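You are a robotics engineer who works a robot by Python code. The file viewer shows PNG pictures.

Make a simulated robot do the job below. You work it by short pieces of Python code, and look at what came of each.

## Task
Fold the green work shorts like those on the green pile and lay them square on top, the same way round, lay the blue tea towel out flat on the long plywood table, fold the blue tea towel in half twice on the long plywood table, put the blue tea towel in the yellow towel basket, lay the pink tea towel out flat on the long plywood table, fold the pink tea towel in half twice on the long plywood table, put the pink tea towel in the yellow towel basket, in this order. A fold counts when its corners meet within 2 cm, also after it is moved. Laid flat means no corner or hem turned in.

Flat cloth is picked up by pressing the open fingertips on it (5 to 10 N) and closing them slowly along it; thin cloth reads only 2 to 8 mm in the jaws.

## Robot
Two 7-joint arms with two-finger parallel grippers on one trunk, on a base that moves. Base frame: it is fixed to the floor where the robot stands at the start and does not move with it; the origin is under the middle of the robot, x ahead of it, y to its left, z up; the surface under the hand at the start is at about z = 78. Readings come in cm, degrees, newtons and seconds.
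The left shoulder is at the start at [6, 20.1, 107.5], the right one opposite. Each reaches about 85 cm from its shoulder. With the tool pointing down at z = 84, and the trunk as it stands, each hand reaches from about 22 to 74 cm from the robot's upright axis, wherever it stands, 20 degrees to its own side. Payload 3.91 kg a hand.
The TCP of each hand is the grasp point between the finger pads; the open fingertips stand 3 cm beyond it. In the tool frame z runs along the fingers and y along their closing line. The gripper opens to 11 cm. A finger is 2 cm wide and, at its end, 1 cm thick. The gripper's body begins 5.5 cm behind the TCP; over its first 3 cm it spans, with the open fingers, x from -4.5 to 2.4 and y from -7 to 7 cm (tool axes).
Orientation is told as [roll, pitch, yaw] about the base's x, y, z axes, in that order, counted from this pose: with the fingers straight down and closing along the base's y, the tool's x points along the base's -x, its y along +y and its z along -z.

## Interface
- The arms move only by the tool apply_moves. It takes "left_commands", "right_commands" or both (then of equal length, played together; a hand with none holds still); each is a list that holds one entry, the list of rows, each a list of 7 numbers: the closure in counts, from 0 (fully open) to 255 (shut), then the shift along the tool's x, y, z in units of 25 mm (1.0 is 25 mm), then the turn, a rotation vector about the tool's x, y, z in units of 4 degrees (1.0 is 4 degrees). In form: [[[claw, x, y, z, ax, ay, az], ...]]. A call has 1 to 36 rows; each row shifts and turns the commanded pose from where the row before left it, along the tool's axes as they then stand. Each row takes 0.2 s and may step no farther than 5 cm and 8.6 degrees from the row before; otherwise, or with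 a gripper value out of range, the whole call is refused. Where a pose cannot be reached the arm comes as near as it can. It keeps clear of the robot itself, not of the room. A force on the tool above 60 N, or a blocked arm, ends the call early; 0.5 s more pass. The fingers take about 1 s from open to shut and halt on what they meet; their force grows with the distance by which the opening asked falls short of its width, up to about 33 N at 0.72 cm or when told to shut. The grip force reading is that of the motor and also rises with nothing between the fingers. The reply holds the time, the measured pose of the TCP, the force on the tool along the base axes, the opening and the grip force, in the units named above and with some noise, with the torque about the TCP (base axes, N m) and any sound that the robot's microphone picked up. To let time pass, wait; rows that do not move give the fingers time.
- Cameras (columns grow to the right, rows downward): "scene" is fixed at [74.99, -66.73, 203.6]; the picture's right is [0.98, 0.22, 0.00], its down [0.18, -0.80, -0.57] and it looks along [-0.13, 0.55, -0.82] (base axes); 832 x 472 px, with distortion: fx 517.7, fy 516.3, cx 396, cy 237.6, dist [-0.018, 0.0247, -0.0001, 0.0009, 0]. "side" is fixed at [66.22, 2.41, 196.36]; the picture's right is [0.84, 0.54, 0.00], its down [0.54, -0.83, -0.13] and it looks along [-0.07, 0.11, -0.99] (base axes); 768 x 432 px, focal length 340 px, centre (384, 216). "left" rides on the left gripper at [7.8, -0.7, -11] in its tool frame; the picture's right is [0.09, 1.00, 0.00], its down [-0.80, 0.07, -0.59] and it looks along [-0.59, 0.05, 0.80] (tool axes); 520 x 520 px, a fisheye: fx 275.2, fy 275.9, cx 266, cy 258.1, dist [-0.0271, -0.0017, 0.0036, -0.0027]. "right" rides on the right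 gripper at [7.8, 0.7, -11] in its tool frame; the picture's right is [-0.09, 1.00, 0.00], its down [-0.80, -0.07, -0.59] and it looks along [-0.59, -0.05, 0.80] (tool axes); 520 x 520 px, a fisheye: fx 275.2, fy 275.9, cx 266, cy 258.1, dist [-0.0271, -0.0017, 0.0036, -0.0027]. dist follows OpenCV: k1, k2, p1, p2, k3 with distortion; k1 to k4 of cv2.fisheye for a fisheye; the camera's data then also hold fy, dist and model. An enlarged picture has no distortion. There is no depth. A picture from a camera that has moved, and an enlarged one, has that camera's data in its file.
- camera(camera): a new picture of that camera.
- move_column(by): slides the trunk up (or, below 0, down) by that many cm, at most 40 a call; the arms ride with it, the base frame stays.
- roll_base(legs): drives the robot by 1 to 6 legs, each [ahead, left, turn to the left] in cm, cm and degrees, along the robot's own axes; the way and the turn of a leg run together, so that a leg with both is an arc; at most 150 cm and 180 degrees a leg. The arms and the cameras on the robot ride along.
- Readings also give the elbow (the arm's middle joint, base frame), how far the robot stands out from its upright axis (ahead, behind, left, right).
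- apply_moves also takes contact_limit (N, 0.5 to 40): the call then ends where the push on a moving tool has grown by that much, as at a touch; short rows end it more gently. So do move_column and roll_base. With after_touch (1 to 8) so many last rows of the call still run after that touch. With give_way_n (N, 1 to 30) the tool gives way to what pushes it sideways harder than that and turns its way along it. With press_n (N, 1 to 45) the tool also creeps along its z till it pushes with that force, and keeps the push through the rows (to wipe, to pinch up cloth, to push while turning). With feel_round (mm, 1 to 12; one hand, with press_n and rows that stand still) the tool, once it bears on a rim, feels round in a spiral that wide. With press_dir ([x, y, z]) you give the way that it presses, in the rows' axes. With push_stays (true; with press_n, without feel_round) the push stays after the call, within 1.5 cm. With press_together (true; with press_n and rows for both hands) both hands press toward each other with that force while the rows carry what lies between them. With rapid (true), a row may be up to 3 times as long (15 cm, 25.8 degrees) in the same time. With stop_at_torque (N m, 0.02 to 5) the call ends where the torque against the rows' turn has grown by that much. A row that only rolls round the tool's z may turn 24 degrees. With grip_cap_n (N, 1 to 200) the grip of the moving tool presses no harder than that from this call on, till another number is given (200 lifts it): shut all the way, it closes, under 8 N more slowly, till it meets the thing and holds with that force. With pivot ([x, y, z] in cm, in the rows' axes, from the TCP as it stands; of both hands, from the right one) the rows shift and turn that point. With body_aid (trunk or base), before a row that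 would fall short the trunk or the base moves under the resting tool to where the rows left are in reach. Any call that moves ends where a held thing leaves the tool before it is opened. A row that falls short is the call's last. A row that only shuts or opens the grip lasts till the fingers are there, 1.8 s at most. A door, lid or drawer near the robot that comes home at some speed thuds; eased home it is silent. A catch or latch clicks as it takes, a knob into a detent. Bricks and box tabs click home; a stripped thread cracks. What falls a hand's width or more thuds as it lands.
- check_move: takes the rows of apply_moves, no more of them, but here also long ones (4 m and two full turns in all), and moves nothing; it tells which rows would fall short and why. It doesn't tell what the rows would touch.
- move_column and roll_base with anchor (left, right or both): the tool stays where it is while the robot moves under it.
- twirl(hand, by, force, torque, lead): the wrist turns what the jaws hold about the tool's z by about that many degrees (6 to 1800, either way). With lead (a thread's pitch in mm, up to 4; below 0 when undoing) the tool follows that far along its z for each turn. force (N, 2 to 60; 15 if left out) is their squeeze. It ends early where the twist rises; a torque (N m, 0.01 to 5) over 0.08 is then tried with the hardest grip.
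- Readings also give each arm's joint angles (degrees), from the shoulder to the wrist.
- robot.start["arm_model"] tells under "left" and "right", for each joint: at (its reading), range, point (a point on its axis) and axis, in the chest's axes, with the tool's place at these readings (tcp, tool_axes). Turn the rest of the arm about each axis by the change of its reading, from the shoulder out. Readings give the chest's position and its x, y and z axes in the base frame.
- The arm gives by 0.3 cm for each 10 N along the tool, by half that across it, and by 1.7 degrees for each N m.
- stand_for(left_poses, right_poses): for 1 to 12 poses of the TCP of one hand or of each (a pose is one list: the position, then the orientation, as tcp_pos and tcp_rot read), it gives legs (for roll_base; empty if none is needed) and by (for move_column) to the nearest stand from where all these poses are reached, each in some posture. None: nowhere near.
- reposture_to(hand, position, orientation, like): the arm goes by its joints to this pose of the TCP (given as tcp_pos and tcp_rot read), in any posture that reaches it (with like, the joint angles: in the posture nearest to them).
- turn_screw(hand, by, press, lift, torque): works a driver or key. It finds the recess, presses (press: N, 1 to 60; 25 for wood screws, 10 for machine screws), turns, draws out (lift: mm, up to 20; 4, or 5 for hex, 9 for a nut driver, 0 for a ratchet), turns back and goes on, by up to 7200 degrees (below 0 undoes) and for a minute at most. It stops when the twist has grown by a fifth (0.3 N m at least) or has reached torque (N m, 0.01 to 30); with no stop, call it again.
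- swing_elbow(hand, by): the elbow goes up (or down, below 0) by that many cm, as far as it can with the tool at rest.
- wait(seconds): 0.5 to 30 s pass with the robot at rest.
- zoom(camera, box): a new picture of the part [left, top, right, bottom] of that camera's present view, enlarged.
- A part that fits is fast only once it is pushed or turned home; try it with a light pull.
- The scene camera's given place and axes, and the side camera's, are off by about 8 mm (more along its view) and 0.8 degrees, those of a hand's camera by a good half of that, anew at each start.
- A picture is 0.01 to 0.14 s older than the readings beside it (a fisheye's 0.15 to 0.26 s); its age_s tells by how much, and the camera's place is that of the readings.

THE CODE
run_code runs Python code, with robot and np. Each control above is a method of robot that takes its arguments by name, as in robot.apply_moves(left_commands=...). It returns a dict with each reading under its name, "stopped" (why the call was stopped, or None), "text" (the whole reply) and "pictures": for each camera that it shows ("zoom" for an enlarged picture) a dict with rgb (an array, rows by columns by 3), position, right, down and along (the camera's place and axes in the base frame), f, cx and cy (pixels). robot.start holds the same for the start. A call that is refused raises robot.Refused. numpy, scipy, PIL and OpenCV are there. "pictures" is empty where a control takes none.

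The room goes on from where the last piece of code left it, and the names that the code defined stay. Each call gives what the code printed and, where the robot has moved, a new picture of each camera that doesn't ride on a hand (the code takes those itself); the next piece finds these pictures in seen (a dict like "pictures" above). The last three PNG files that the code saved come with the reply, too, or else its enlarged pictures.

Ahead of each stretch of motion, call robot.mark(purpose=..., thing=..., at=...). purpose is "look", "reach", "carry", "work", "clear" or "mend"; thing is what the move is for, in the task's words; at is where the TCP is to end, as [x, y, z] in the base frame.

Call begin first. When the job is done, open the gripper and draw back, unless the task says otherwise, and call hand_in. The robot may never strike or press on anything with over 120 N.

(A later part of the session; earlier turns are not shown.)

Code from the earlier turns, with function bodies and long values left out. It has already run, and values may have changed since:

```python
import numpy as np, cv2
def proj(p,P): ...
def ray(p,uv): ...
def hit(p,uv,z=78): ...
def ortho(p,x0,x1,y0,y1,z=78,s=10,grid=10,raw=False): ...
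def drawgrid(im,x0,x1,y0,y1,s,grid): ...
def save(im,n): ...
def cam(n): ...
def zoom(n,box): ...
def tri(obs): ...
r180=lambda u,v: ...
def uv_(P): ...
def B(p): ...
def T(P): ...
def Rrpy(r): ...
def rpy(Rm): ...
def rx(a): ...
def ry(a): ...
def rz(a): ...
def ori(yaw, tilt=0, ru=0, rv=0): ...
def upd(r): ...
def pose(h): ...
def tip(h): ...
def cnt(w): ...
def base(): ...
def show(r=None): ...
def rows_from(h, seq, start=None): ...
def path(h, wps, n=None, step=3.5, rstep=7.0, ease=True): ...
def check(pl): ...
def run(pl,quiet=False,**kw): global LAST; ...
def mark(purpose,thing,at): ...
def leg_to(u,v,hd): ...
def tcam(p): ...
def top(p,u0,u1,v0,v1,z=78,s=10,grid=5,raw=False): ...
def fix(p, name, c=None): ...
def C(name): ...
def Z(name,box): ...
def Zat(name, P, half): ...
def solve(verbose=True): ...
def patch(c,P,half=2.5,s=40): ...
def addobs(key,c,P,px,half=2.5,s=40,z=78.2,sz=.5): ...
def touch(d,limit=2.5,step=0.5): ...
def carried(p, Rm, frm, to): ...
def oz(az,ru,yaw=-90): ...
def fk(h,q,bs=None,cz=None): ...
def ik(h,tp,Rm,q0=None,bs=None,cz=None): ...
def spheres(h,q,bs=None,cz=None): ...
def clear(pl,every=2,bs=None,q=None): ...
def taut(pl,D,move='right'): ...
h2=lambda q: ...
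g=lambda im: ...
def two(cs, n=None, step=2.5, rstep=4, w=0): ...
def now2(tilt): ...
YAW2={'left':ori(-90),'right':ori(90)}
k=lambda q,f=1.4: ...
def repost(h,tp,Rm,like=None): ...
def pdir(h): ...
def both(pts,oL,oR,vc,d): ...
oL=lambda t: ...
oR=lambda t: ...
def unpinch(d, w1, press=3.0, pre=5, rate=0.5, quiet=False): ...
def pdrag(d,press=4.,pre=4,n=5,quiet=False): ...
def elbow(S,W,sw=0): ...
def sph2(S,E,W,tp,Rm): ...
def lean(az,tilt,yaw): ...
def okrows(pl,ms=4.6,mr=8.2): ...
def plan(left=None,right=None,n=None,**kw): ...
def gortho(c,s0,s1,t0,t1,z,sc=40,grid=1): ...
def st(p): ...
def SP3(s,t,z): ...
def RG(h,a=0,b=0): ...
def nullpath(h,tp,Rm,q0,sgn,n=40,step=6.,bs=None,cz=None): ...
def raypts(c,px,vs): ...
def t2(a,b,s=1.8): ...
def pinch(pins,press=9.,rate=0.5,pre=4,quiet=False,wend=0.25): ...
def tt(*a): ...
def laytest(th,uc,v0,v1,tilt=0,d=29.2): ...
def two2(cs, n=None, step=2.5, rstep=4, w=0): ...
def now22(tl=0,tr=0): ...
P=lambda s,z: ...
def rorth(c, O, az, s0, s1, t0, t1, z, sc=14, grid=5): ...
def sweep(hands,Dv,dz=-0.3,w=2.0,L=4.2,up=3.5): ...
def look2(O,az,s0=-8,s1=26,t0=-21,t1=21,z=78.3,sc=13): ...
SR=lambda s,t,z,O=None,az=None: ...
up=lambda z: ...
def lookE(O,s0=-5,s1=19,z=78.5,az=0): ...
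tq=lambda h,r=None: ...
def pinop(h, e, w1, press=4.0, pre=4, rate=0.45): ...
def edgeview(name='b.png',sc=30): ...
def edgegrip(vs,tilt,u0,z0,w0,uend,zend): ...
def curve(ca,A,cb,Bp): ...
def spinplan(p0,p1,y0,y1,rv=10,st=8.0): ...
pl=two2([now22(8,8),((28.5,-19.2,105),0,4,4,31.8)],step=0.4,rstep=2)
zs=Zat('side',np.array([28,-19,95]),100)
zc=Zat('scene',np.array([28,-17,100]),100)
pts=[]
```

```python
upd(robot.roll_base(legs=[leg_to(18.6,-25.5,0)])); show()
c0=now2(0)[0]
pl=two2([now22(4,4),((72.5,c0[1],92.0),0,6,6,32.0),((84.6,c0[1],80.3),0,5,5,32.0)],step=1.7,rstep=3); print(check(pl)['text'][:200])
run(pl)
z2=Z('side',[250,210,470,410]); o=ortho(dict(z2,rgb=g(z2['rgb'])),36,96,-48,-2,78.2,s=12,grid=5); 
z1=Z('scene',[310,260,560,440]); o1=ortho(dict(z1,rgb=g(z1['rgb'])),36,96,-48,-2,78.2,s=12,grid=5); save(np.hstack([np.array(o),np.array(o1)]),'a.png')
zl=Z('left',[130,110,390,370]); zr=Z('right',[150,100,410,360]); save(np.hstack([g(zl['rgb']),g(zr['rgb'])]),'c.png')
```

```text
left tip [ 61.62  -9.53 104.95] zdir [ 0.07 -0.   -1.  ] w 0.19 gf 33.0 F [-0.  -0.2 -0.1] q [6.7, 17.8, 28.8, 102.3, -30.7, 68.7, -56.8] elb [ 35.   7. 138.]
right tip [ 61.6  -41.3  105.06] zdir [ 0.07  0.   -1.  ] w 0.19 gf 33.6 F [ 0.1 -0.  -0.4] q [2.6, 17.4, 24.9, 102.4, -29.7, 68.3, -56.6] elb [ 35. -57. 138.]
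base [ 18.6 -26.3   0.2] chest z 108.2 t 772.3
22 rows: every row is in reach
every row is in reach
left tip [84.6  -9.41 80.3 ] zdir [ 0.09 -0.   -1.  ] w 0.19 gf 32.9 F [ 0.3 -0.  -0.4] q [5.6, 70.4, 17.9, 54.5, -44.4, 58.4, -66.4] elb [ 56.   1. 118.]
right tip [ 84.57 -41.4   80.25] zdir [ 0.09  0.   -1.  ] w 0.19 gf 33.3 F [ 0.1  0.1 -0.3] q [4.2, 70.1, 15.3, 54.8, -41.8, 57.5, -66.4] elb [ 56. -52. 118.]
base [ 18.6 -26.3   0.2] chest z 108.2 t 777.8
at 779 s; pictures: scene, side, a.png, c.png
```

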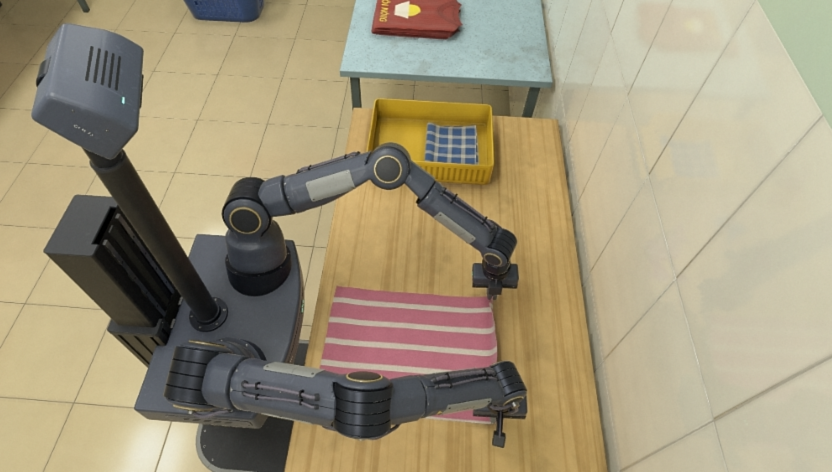

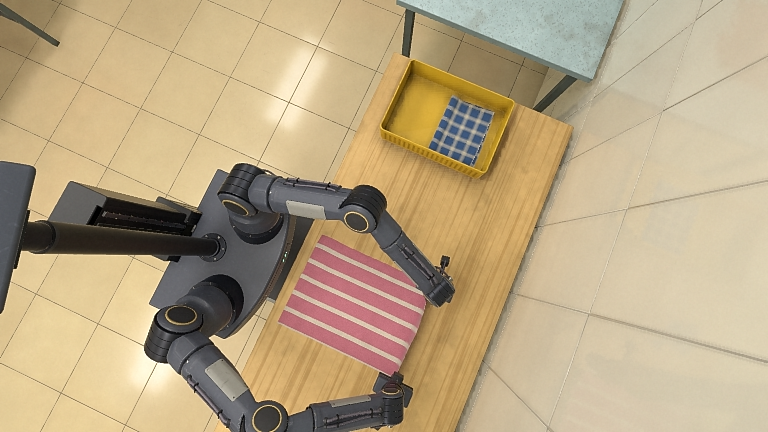

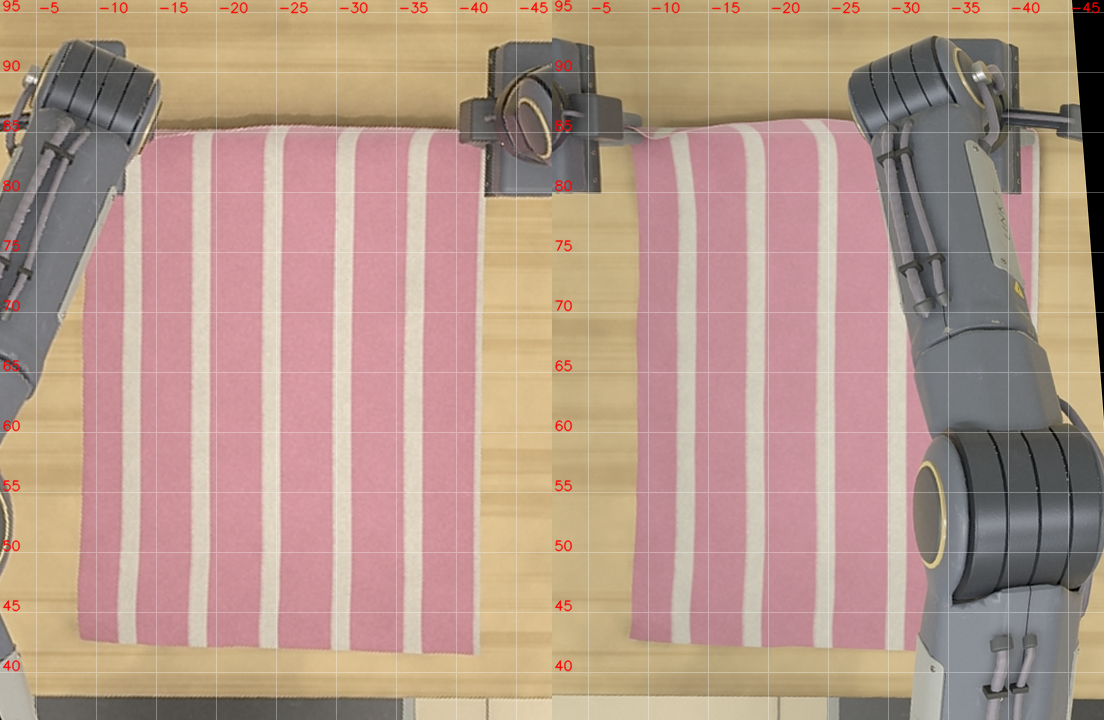

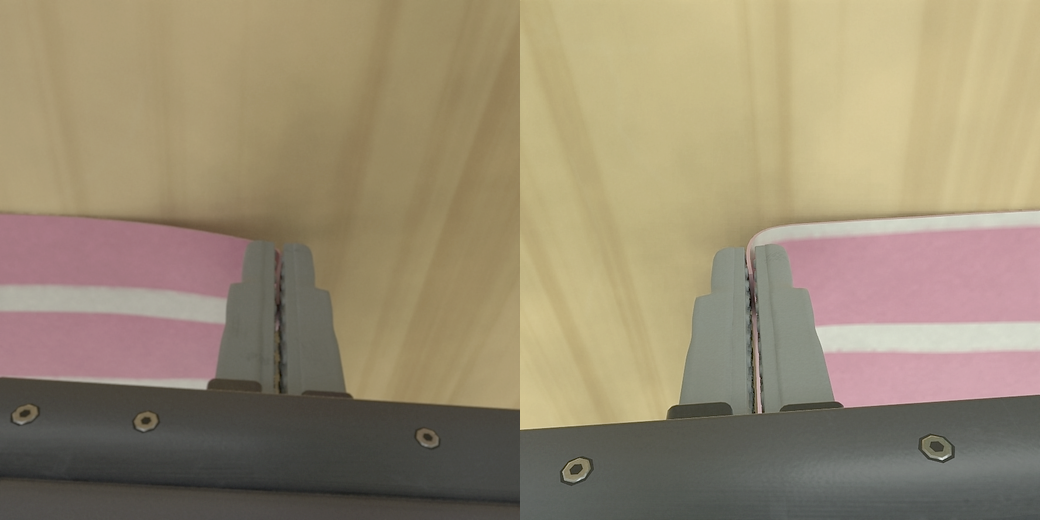

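```python
mark('clear','pink tea towel',(89.6,-25.4,84))
pl={}
for h in('left','right'):
    p=tip(h); seq=[(0,-0.4,5),(0.1,-0.8,5),(0.3,-0.9,6),(0.7,-0.9,7),(1.4,-0.9,8),(2.3,-0.9,9),(3.2,-0.9,10),(4.1,-0.8,11),(4.8,0.1,12),(5.0,1.8,12),(4.4,3.8,12),(3.0,5.4,11)]
    pl[h]=[(p+np.array([a,0,b]),ry(-t)@YAW2[h],2.0) for a,b,t in seq]
print(check(pl)['text'][:200]); run(pl,quiet=True)
mark('reach','pink tea towel',(65,-25.3,87))
pl=plan(left=[((76,-10.2,88),ry(-4)@YAW2['left'],5.0),((65.3,-10.7,87),YAW2['left'],6.2)],right=[((76,-40.5,88),ry(-4)@YAW2['right'],5.0),((64.6,-40,87),YAW2['right'],6.2)],step=2.4)
run(pl); upd(robot.wait(seconds=1.5))
z2=Z('side',[250,210,470,410]); o=ortho(dict(z2,rgb=g(z2['rgb'])),38,94,-48,-2,78.2,s=12,grid=5); 
z1=Z('scene',[310,260,560,440]); o1=ortho(dict(z1,rgb=g(z1['rgb'])),38,94,-48,-2,78.2,s=12,grid=5); save(np.hstack([np.array(o),np.array(o1)]),'a.png')
cl=C('left'); cr=C('right')
ol=ortho(dict(cl,rgb=g(cl['rgb'])),38,94,-25,-2,78.2,s=16,grid=2); orr=ortho(dict(cr,rgb=g(cr['rgb'])),38,94,-48,-25,78.2,s=16,grid=2)
save(np.hstack([np.array(ol),np.array(orr)]),'b.png')
zz=Zat('scene',np.array([85,-25,78.2]),125); save(g(zz['rgb']),'c.png')
```

```text
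12 rows: every row is in reach
every row is in reach
left tip [ 65.26 -10.75  87.01] zdir [ 0.    0.01 -1.  ] w 6.08 gf 0.2 F [ 0.1 -0.2 -0.2] q [5.9, 42.7, 19.0, 102.2, -45.2, 49.8, -47.6] elb [ 47.   5. 131.]
right tip [ 64.63 -39.92  86.94] zdir [-0. -0. -1.] w 6.29 gf 0.1 F [ 0.2 -0.3 -0.4] q [2.0, 41.9, 14.9, 103.6, -42.2, 47.6, -47.7] elb [ 47. -55. 132.]
base [ 18.6 -26.3   0.2] chest z 108.21 t 784.4
at 786 s; pictures: scene, side, a.png, b.png, c.png
```

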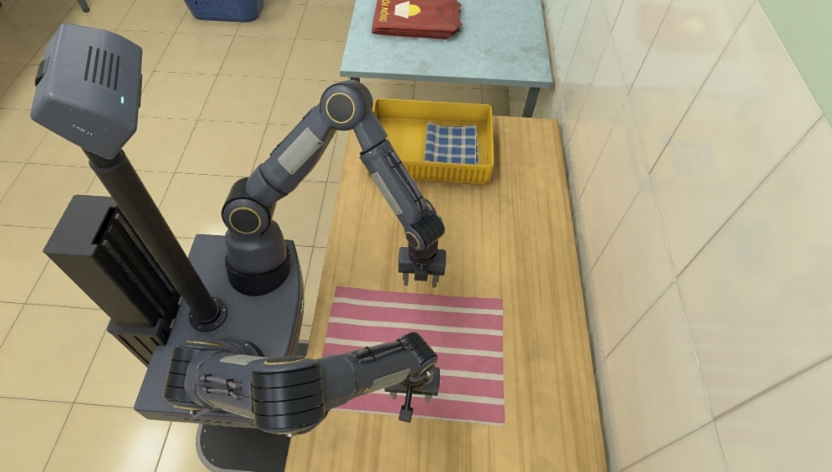

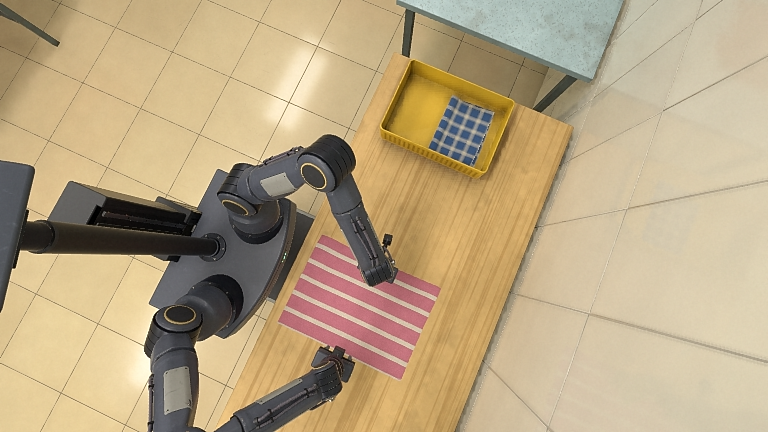

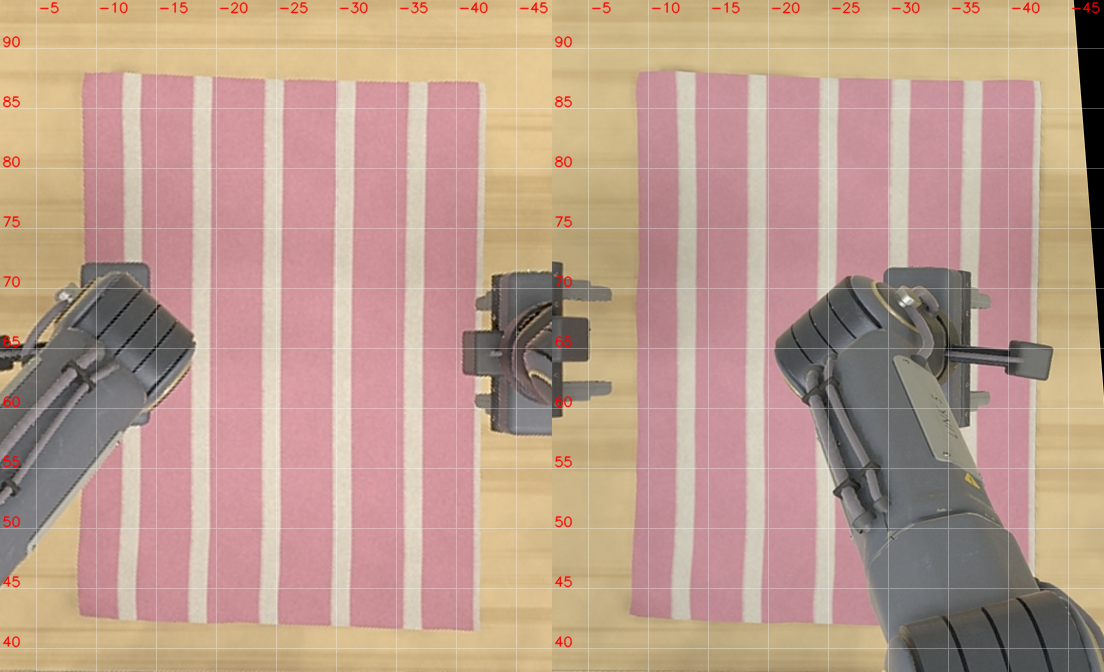

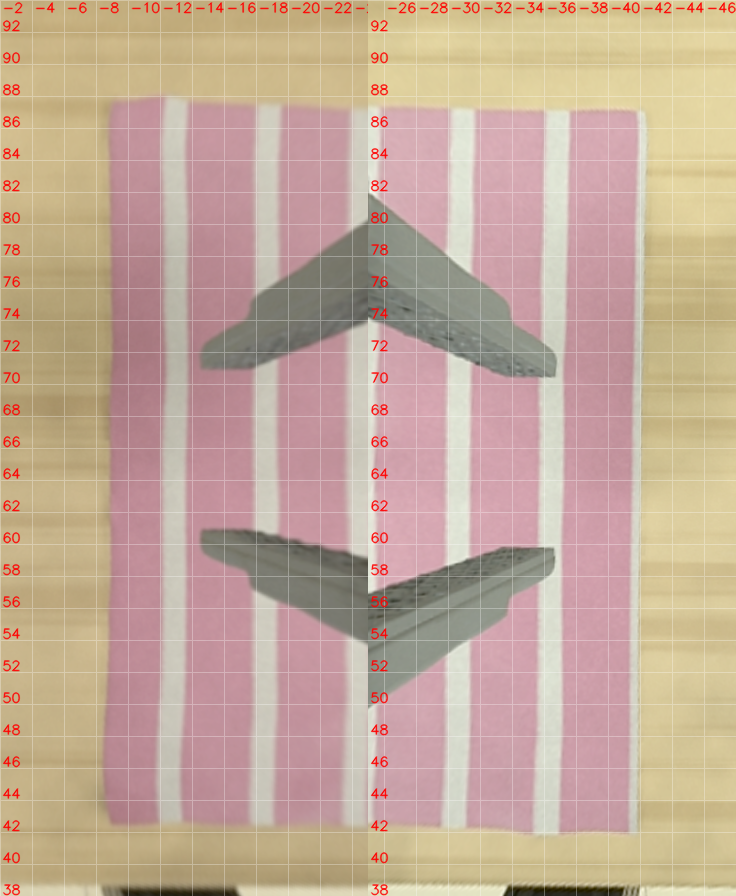

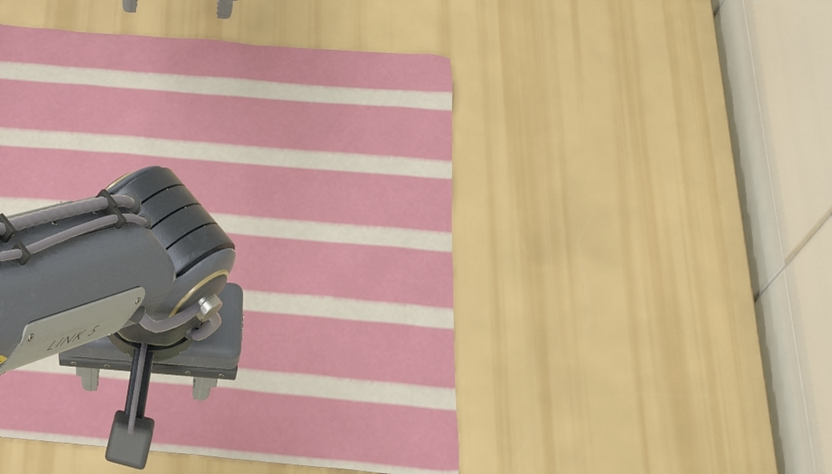

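```python
ims=[]
for P_ in((87,-10),(86.3,-41.5),(43.5,-9.5),(42.5,-41)):
    a=g(Zat('side',np.array([*P_,78.2]),20)['rgb']); b=g(Zat('scene',np.array([*P_,78.2]),22)['rgb'])
    import cv2
    ims.append(np.hstack([cv2.resize(a,(480,270)),cv2.resize(b,(480,270))]))
save(np.vstack(ims),'a.png')
cl=C('left'); a=proj(cl,np.array([87,-10,78.2])); print(a); save(g(Z('left',[a[0]-35,a[1]-35,a[0]+35,a[1]+35])['rgb']),'b.png')
```

```text
[460.64849907 206.31704448]
at 786 s; pictures: a.png, b.png
```

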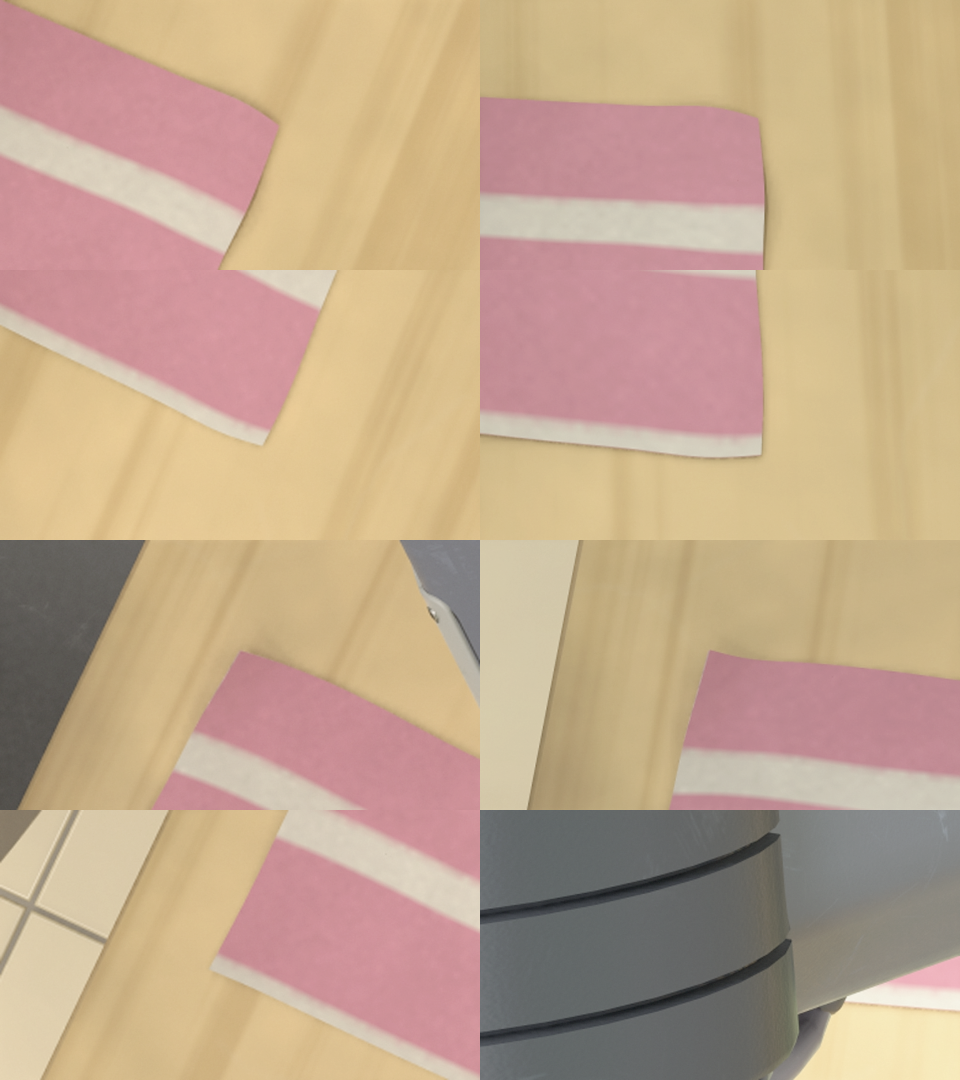

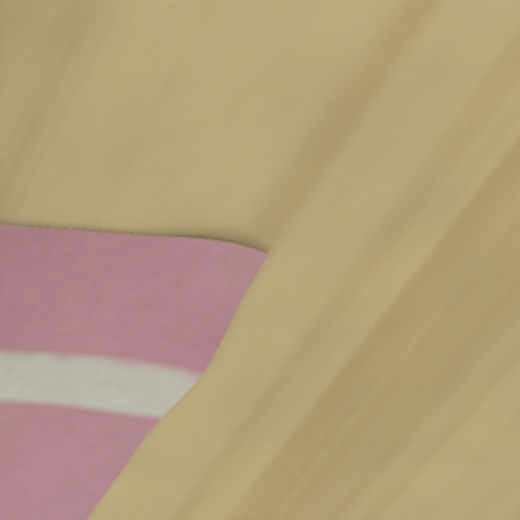

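```python
mark('work','pink tea towel',(64.7,-25.5,78.2))
RL=rz(-1)@YAW2['left']; RR=rz(-1)@YAW2['right']; pL=np.array([65.1,-10.85,0]); pR=np.array([64.38,-40.15,0])
pl=plan(left=[(pL+up(78.8),RL,6.2)],right=[(pR+up(78.8),RR,6.2)],step=1.6); run(pl,quiet=True)
touch({'left':pL+up(77.9),'right':pR+up(77.9)},limit=2.5,step=0.3)
pinch({'left':None,'right':None},press=9.,rate=0.6,pre=4)
zl=Z('left',[200,180,340,320]); zr=Z('right',[200,160,340,300])
save(np.hstack([g(zl['rgb']),g(zr['rgb'])]),'c.png')
z2=Z('side',[250,210,470,410]); o=ortho(dict(z2,rgb=g(z2['rgb'])),40,90,-46,-4,78.2,s=13,grid=5); 
z1=Z('scene',[310,260,560,440]); o1=ortho(dict(z1,rgb=g(z1['rgb'])),40,90,-46,-4,78.2,s=13,grid=5); save(np.hstack([np.array(o),np.array(o1)]),'a.png')
```

```text
STOPPED: stopped in row 4 (right hand): the force on the tool changed by as much as was asked; the commanded pose now lies on the row's line, as far along as the tool got
left tip [ 65.06 -10.9   78.24] zdir [-0.   -0.01 -1.  ] w 6.08 gf 0.1 F [-0.3  0.   0. ] q [5.6, 53.8, 12.6, 101.5, -52.6, 38.9, -43.5] elb [ 52.   4. 126.]
right tip [ 64.44 -40.14  78.23] zdir [-0. -0. -1.] w 6.01 gf 0.0 F [ 0.5 -0.3  0.1] q [1.5, 53.0, 8.1, 103.0, -49.3, 36.1, -42.0] elb [ 52. -54. 127.]
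base [ 18.6 -26.3   0.2] chest z 108.2 t 789.4
left tip [ 65.12 -10.91  78.19] zdir [ 0.  0. -1.] w 0.4 gf 5.1 F [-0.8  0.8  8.9] q [5.0, 54.0, 12.1, 101.3, -52.9, 38.8, -42.9] elb [ 52.   3. 126.]
right tip [ 64.46 -40.06  78.17] zdir [ 0.01 -0.   -1.  ] w 0.4 gf 5.3 F [ 0.6 -0.8  8.7] q [1.4, 53.2, 7.9, 103.0, -49.6, 35.6, -41.8] elb [ 52. -53. 127.]
base [ 18.6 -26.3   0.2] chest z 108.22 t 797.9
at 798 s; pictures: scene, side, c.png, a.png
```

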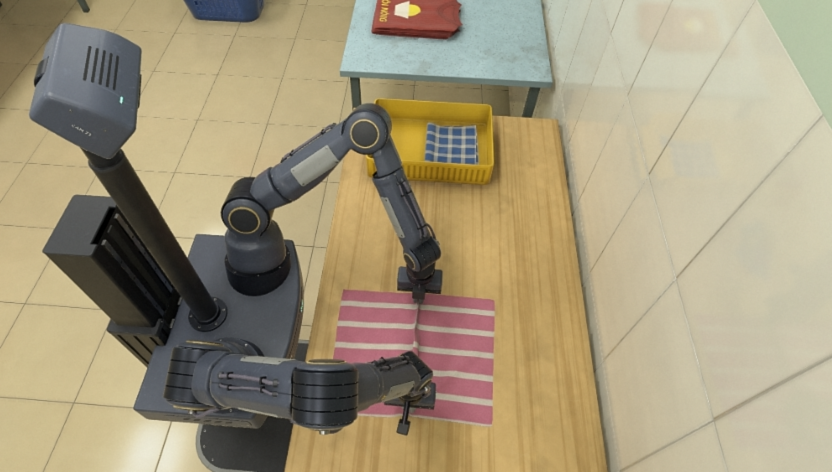

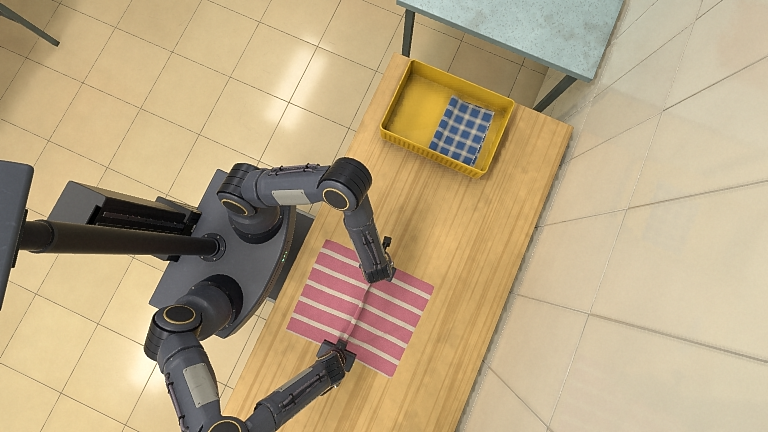

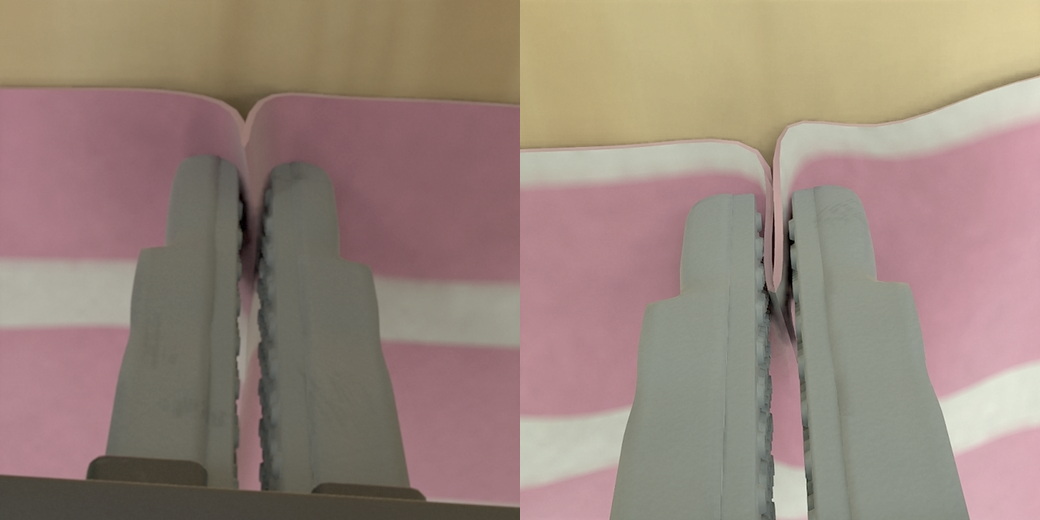

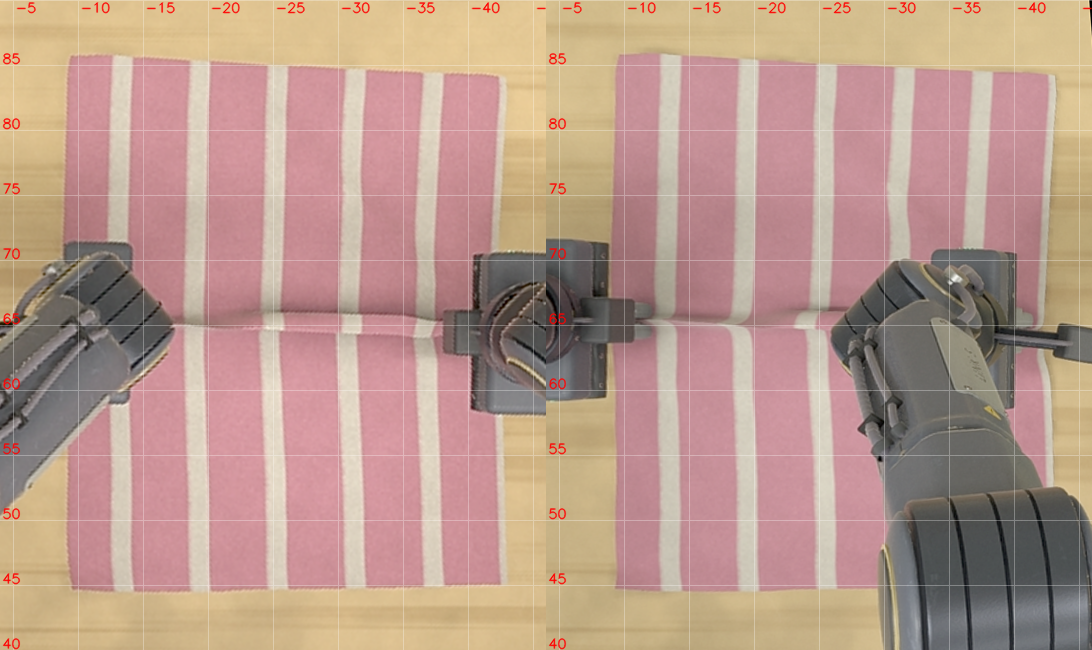

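```python
show()
```

```text
left tip [ 65.12 -10.91  78.19] zdir [ 0.  0. -1.] w 0.4 gf 5.1 F [-0.8  0.8  8.9] q [5.0, 54.0, 12.1, 101.3, -52.9, 38.8, -42.9] elb [ 52.   3. 126.]
right tip [ 64.46 -40.06  78.17] zdir [ 0.01 -0.   -1.  ] w 0.4 gf 5.3 F [ 0.6 -0.8  8.7] q [1.4, 53.2, 7.9, 103.0, -49.6, 35.6, -41.8] elb [ 52. -53. 127.]
base [ 18.6 -26.3   0.2] chest z 108.22 t 797.9
at 798 s; pictures: none, as the robot has not moved
```

```python
th=-40; E=np.array([65,-18.5,0.]); D=rz(th)@np.array([-1.,0,0]); P=lambda s,z:E-D*s+np.array([0,0,z])
c0=now22(0,0); print(c0)
mark('work','pink tea towel',[c0[0][0],c0[0][1]+14.5,91])
pl=two2([c0,(np.array([65.2,-25.5,88.]),c0[1],0,0,29.1)],step=1.5)
print(len(pl['left']),check(pl)['text'][:200])
r=run(pl)
cl=C('left');cr=C('right')
save(np.hstack([g(cl['rgb']),g(cr['rgb'])]),'b.png')
z1=Z('scene',[330,230,560,450]); z2=Z('side',[260,210,480,410])
h=min(z1['rgb'].shape[0],z2['rgb'].shape[0])
save(np.hstack([g(z1['rgb'])[:h],g(z2['rgb'])[:h]]),'a.png')
```

```text
(array([ 64.79130316, -25.48912402,  78.18003198]), -1.288528849680296, 0, 0, 29.1557758060982)
9 rows: every row is in reach
9 every row is in reach
left tip [ 65.48 -10.83  87.61] zdir [-0.01 -0.01 -1.  ] w 0.25 gf 33.3 F [-0.2 -0.7 -0.1] q [6.0, 42.3, 19.3, 101.2, -43.5, 51.0, -50.7] elb [ 47.   5. 131.]
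right tip [ 64.79 -40.16  87.58] zdir [-0.01  0.   -1.  ] w 0.34 gf 3.7 F [ 0.5  0.  -0.5] q [1.9, 41.1, 14.6, 103.0, -40.7, 48.6, -48.3] elb [ 47. -55. 132.]
base [ 18.6 -26.3   0.2] chest z 108.21 t 800.2
at 800 s; pictures: scene, side, b.png, a.png
```

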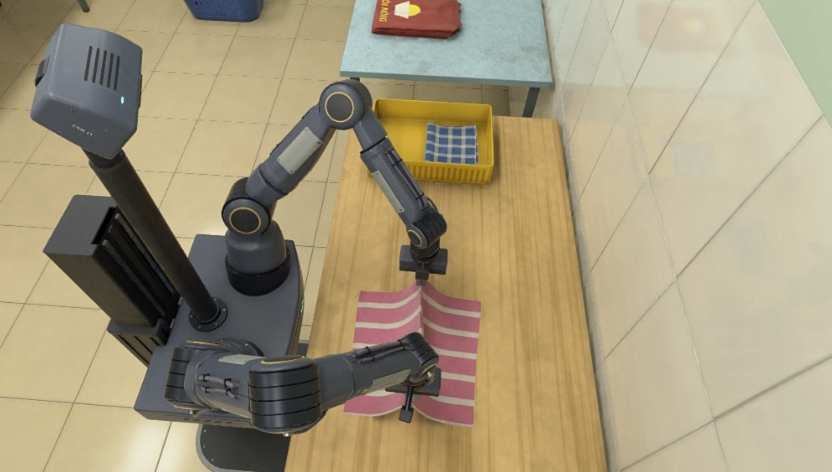

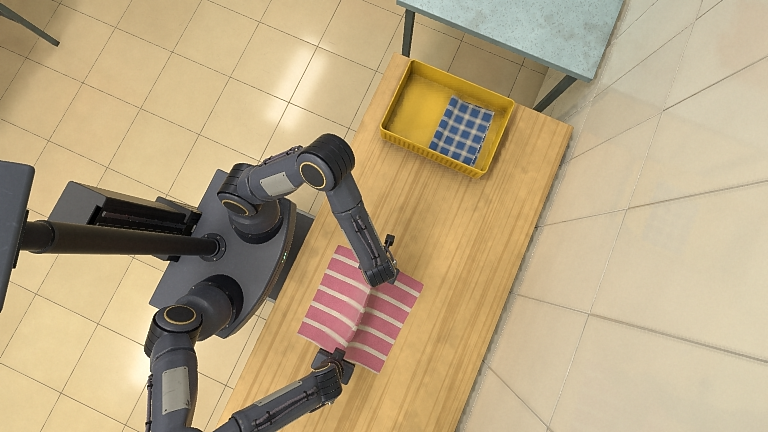

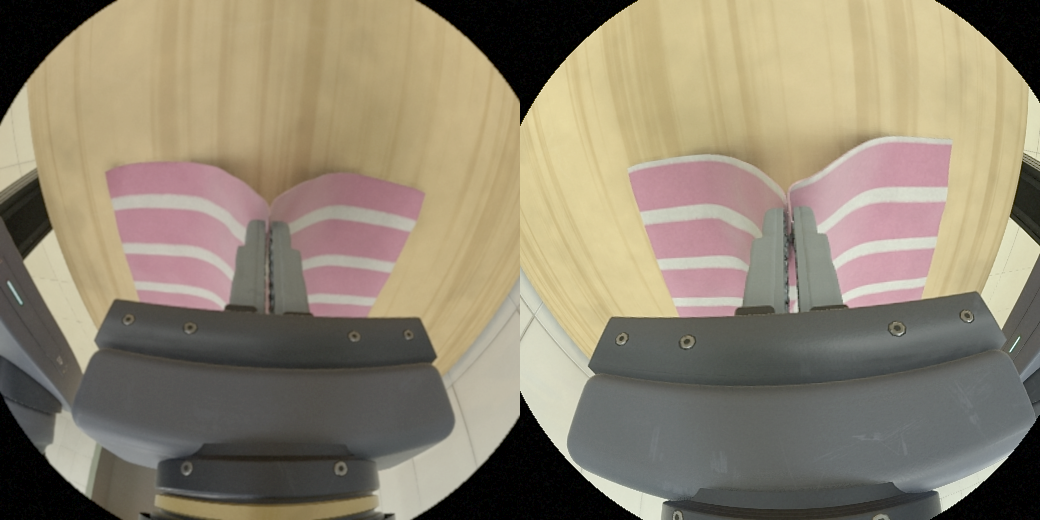

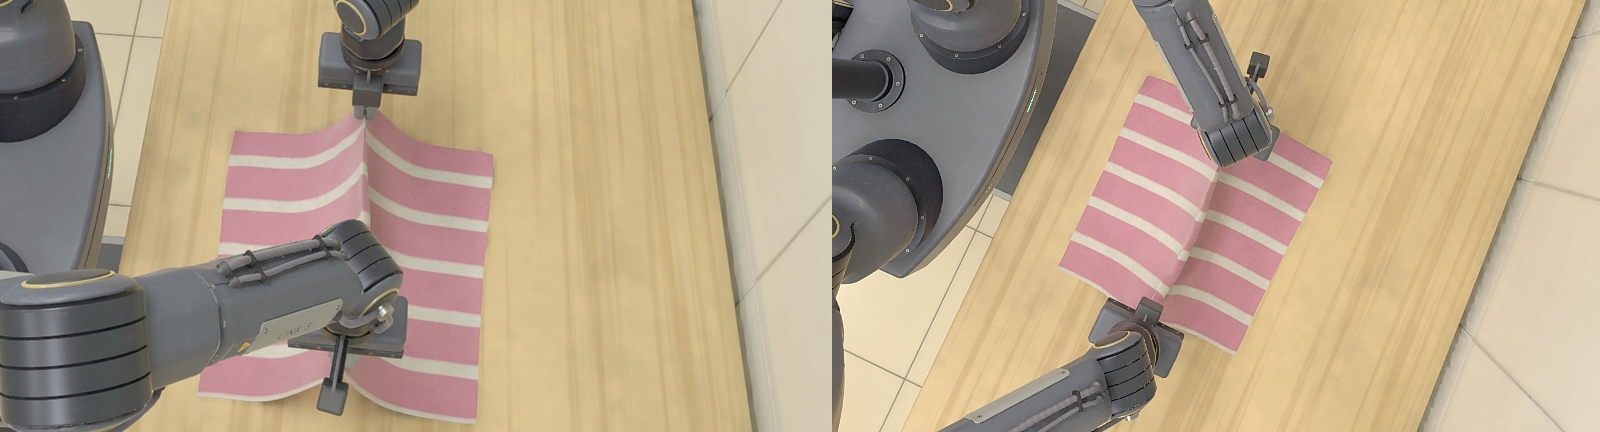

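```python
d=29.1
c0=now22(0,0)
cs=[c0,(np.array([68.5,-25.6,97.5]),-1,2,1,d),(np.array([73,-28.5,102.3]),-14,12,4,d),(P(25.5,101.2),th,26,8,d)]
pl=two2(cs,step=2.0,rstep=3.5)
print(len(pl['left']),check(pl)['text'][:400]); print(P(25.5,101.2))
try: print(clear(pl,every=4))
except Exception as e: print(e)
```

```text
23 rows: every row is in reach
23 every row is in reach
[ 84.5341333  -34.89108405 101.2       ]
row, arm-arm gap, ik err [(0, 17.3, 0.0), (4, 17.1, 0.0), (8, 17.1, 0.0), (12, 17.2, 0.0), (16, 17.3, 0.0), (20, 17.4, 0.0), (22, 17.4, 0.0)]
{'left': array([  -9.,   74.,   34.,   19.,  -42.,   73., -113.]), 'right': array([ -3.,  37.,  10.,  77., -34.,  69., -26.])}
{'left': array([  -8.8929705 ,   74.19654582,   34.15707135,   18.63848842,
        -41.72715575,   72.68351059, -113.05277793]), 'right': array([ -2.98702666,  37.16817158,   9.87098503,  77.07507724,
       -34.49090627,  68.63589363, -26.47266859])}
at 800 s; pictures: scene, side
```

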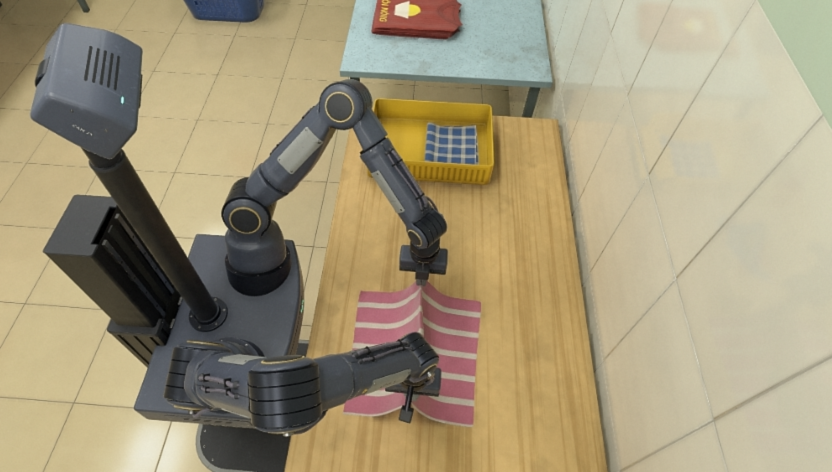

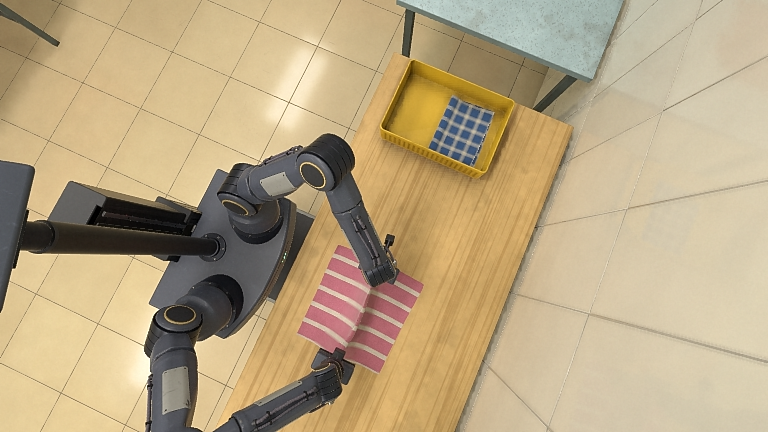

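```python
mark('work','pink tea towel',pl['left'][-1][0])
r=run(pl)
cl=C('left');cr=C('right')
save(np.hstack([g(cl['rgb']),g(cr['rgb'])]),'b.png')
z1=Zat('scene',P(25.5,90),110); z2=Zat('side',P(25.5,90),100)
h=min(z1['rgb'].shape[0],z2['rgb'].shape[0])
save(np.hstack([g(z1['rgb'])[:h],g(z2['rgb'])[:h]]),'a.png')
```

```text
left tip [ 93.87 -23.69 101.23] zdir [ 0.34 -0.28 -0.9 ] w 0.25 gf 33.0 F [ 0.1  0.1 -0.3] q [-8.3, 71.9, 33.3, 23.6, -41.6, 70.3, -110.8] elb [ 56.  -6. 120.]
right tip [ 75.23 -46.08 101.14] zdir [ 0.11 -0.09 -0.99] w 0.28 gf 32.1 F [ 0.2 -0.  -0.4] q [-2.8, 35.9, 9.4, 78.4, -34.0, 67.8, -27.0] elb [ 45. -54. 134.]
base [ 18.6 -26.3   0.2] chest z 108.21 t 805.2
at 806 s; pictures: scene, side, b.png, a.png
```

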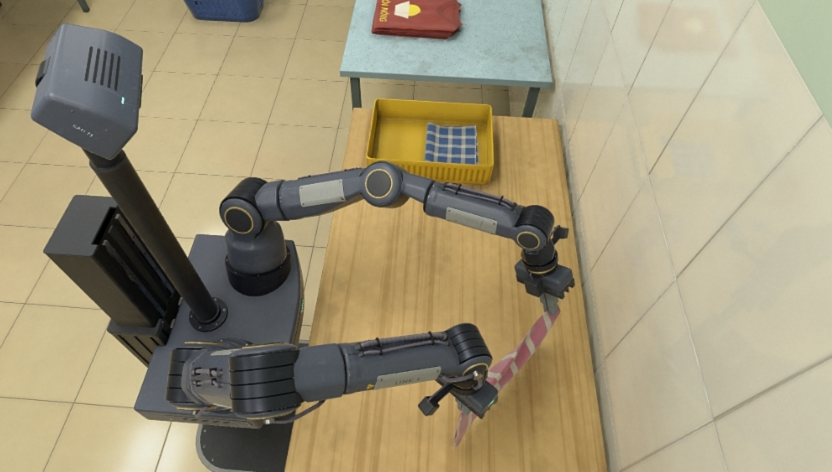

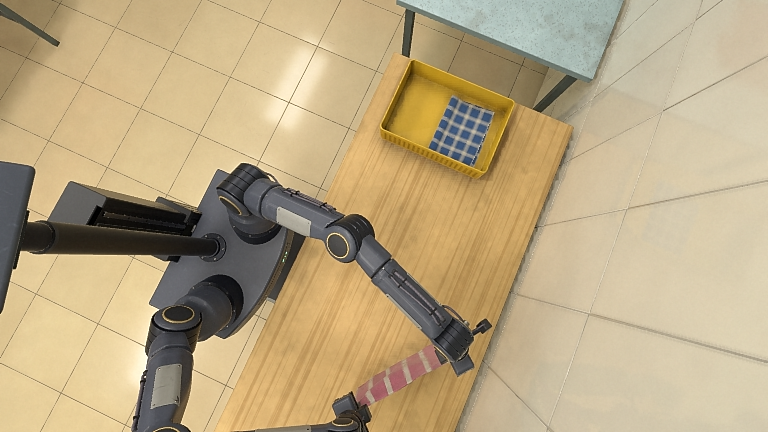

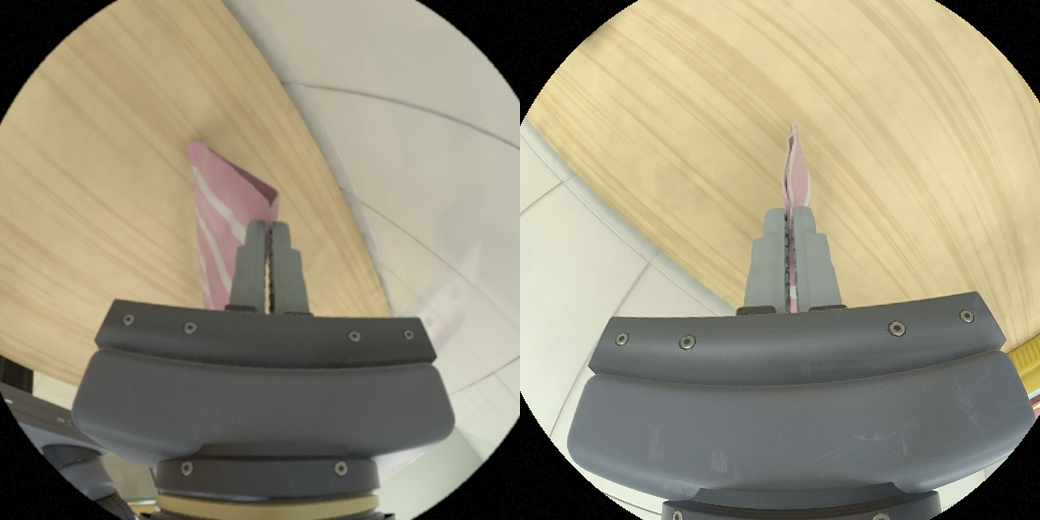

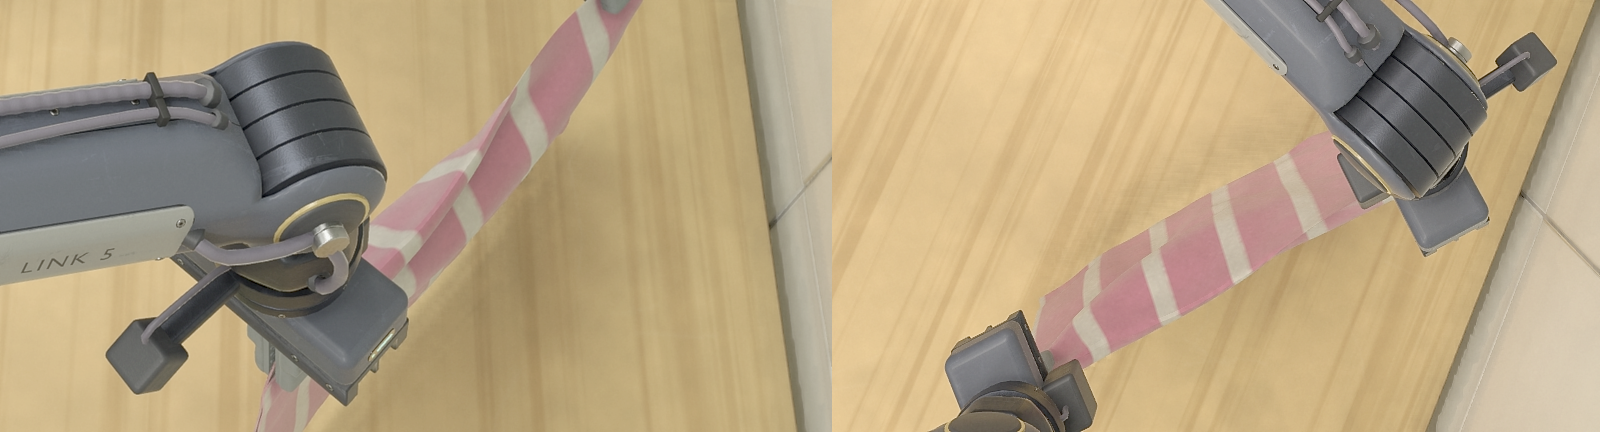

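```python
zl=Z('left',[160,110,320,270]); zr=Z('right',[200,90,340,230])
save(np.hstack([g(zl['rgb']),g(zr['rgb'])]),'b.png')
z1=Z('scene',[420,360,540,470]); 
save(g(z1['rgb']),'a.png')
z2=Z('scene',[480,280,600,390]); 
save(g(z2['rgb']),'c.png')
```

```text
at 806 s; pictures: b.png, a.png, c.png
```

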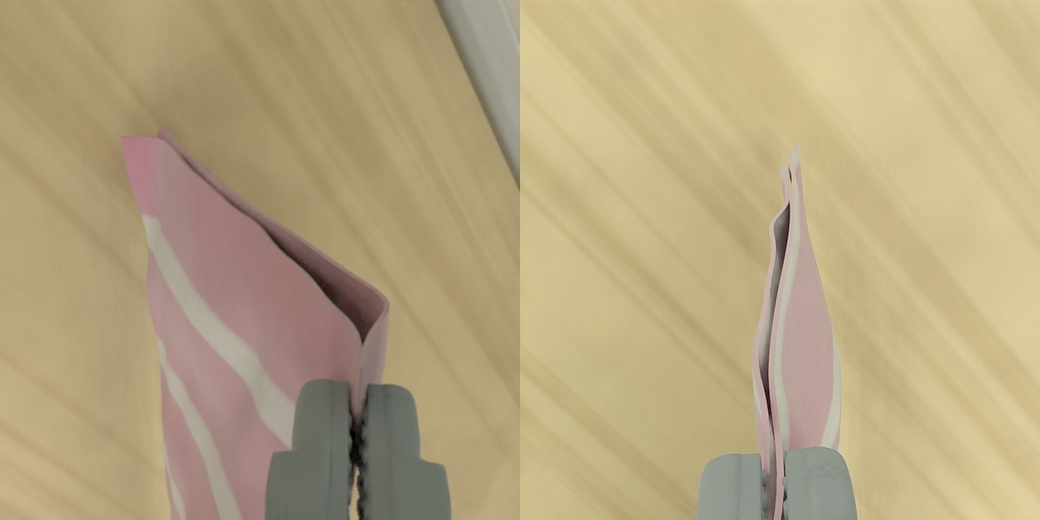

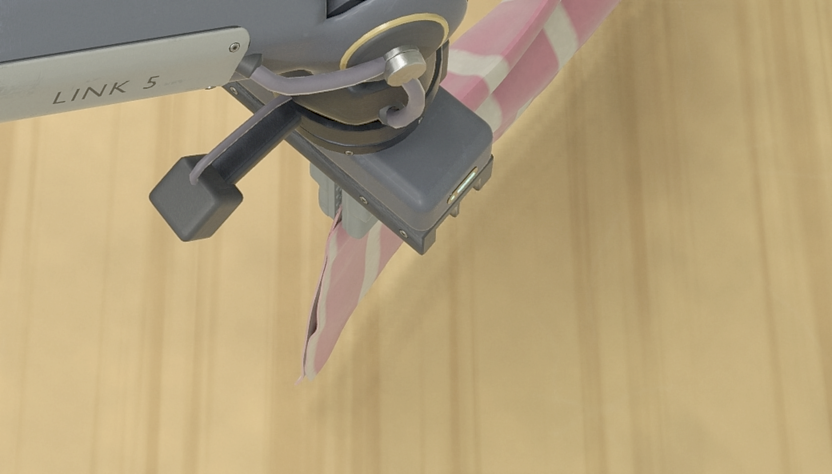

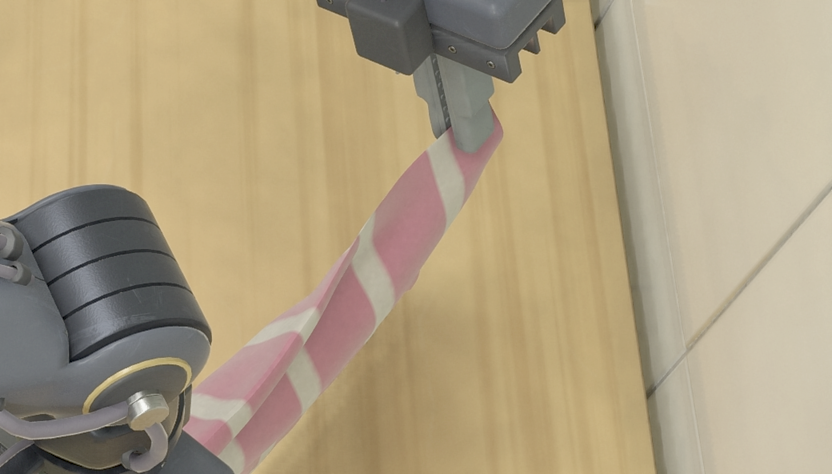

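```python
c0=now22(26,8); print(c0)
cs=[c0,(P(23.5,99.7),th,25,7.5,d),(P(19,97.3),th,20,5.5,d),(P(15.5,94.4),th,16,4,d)]
pl=two2(cs,step=1.3,rstep=3.5)
print(len(pl['left']),check(pl)['text'][:400])
mark('work','pink tea towel',P(0,79.6)+rz(th)@np.array([0,14.5,0]))
r=run(pl)
cl=C('left');cr=C('right')
save(np.hstack([g(cl['rgb']),g(cr['rgb'])]),'b.png')
z1=Zat('scene',P(20,84),110); z2=Zat('side',P(20,84),100)
h=min(z1['rgb'].shape[0],z2['rgb'].shape[0])
save(np.hstack([g(z1['rgb'])[:h],g(z2['rgb'])[:h]]),'a.png')
```

```text
(array([ 84.55213756, -34.88398915, 101.1837635 ]), -39.782278839998206, 26, 8, 29.127179125868906)
12 rows: every row is in reach
12 every row is in reach
left tip [ 86.23 -17.29  94.46] zdir [ 0.21 -0.18 -0.96] w 0.25 gf 33.0 F [ 0.   0.2 -0.2] q [3.8, 61.2, 32.4, 55.4, -44.8, 63.4, -102.2] elb [ 54.   2. 123.]
right tip [ 67.47 -39.59  94.43] zdir [ 0.05 -0.05 -1.  ] w 0.28 gf 32.6 F [ 0.7 -0.3 -0.4] q [-7.4, 35.5, 9.1, 97.0, -34.6, 56.2, -13.8] elb [ 44. -53. 135.]
base [ 18.6 -26.3   0.2] chest z 108.25 t 808.6
at 809 s; pictures: scene, side, b.png, a.png
```

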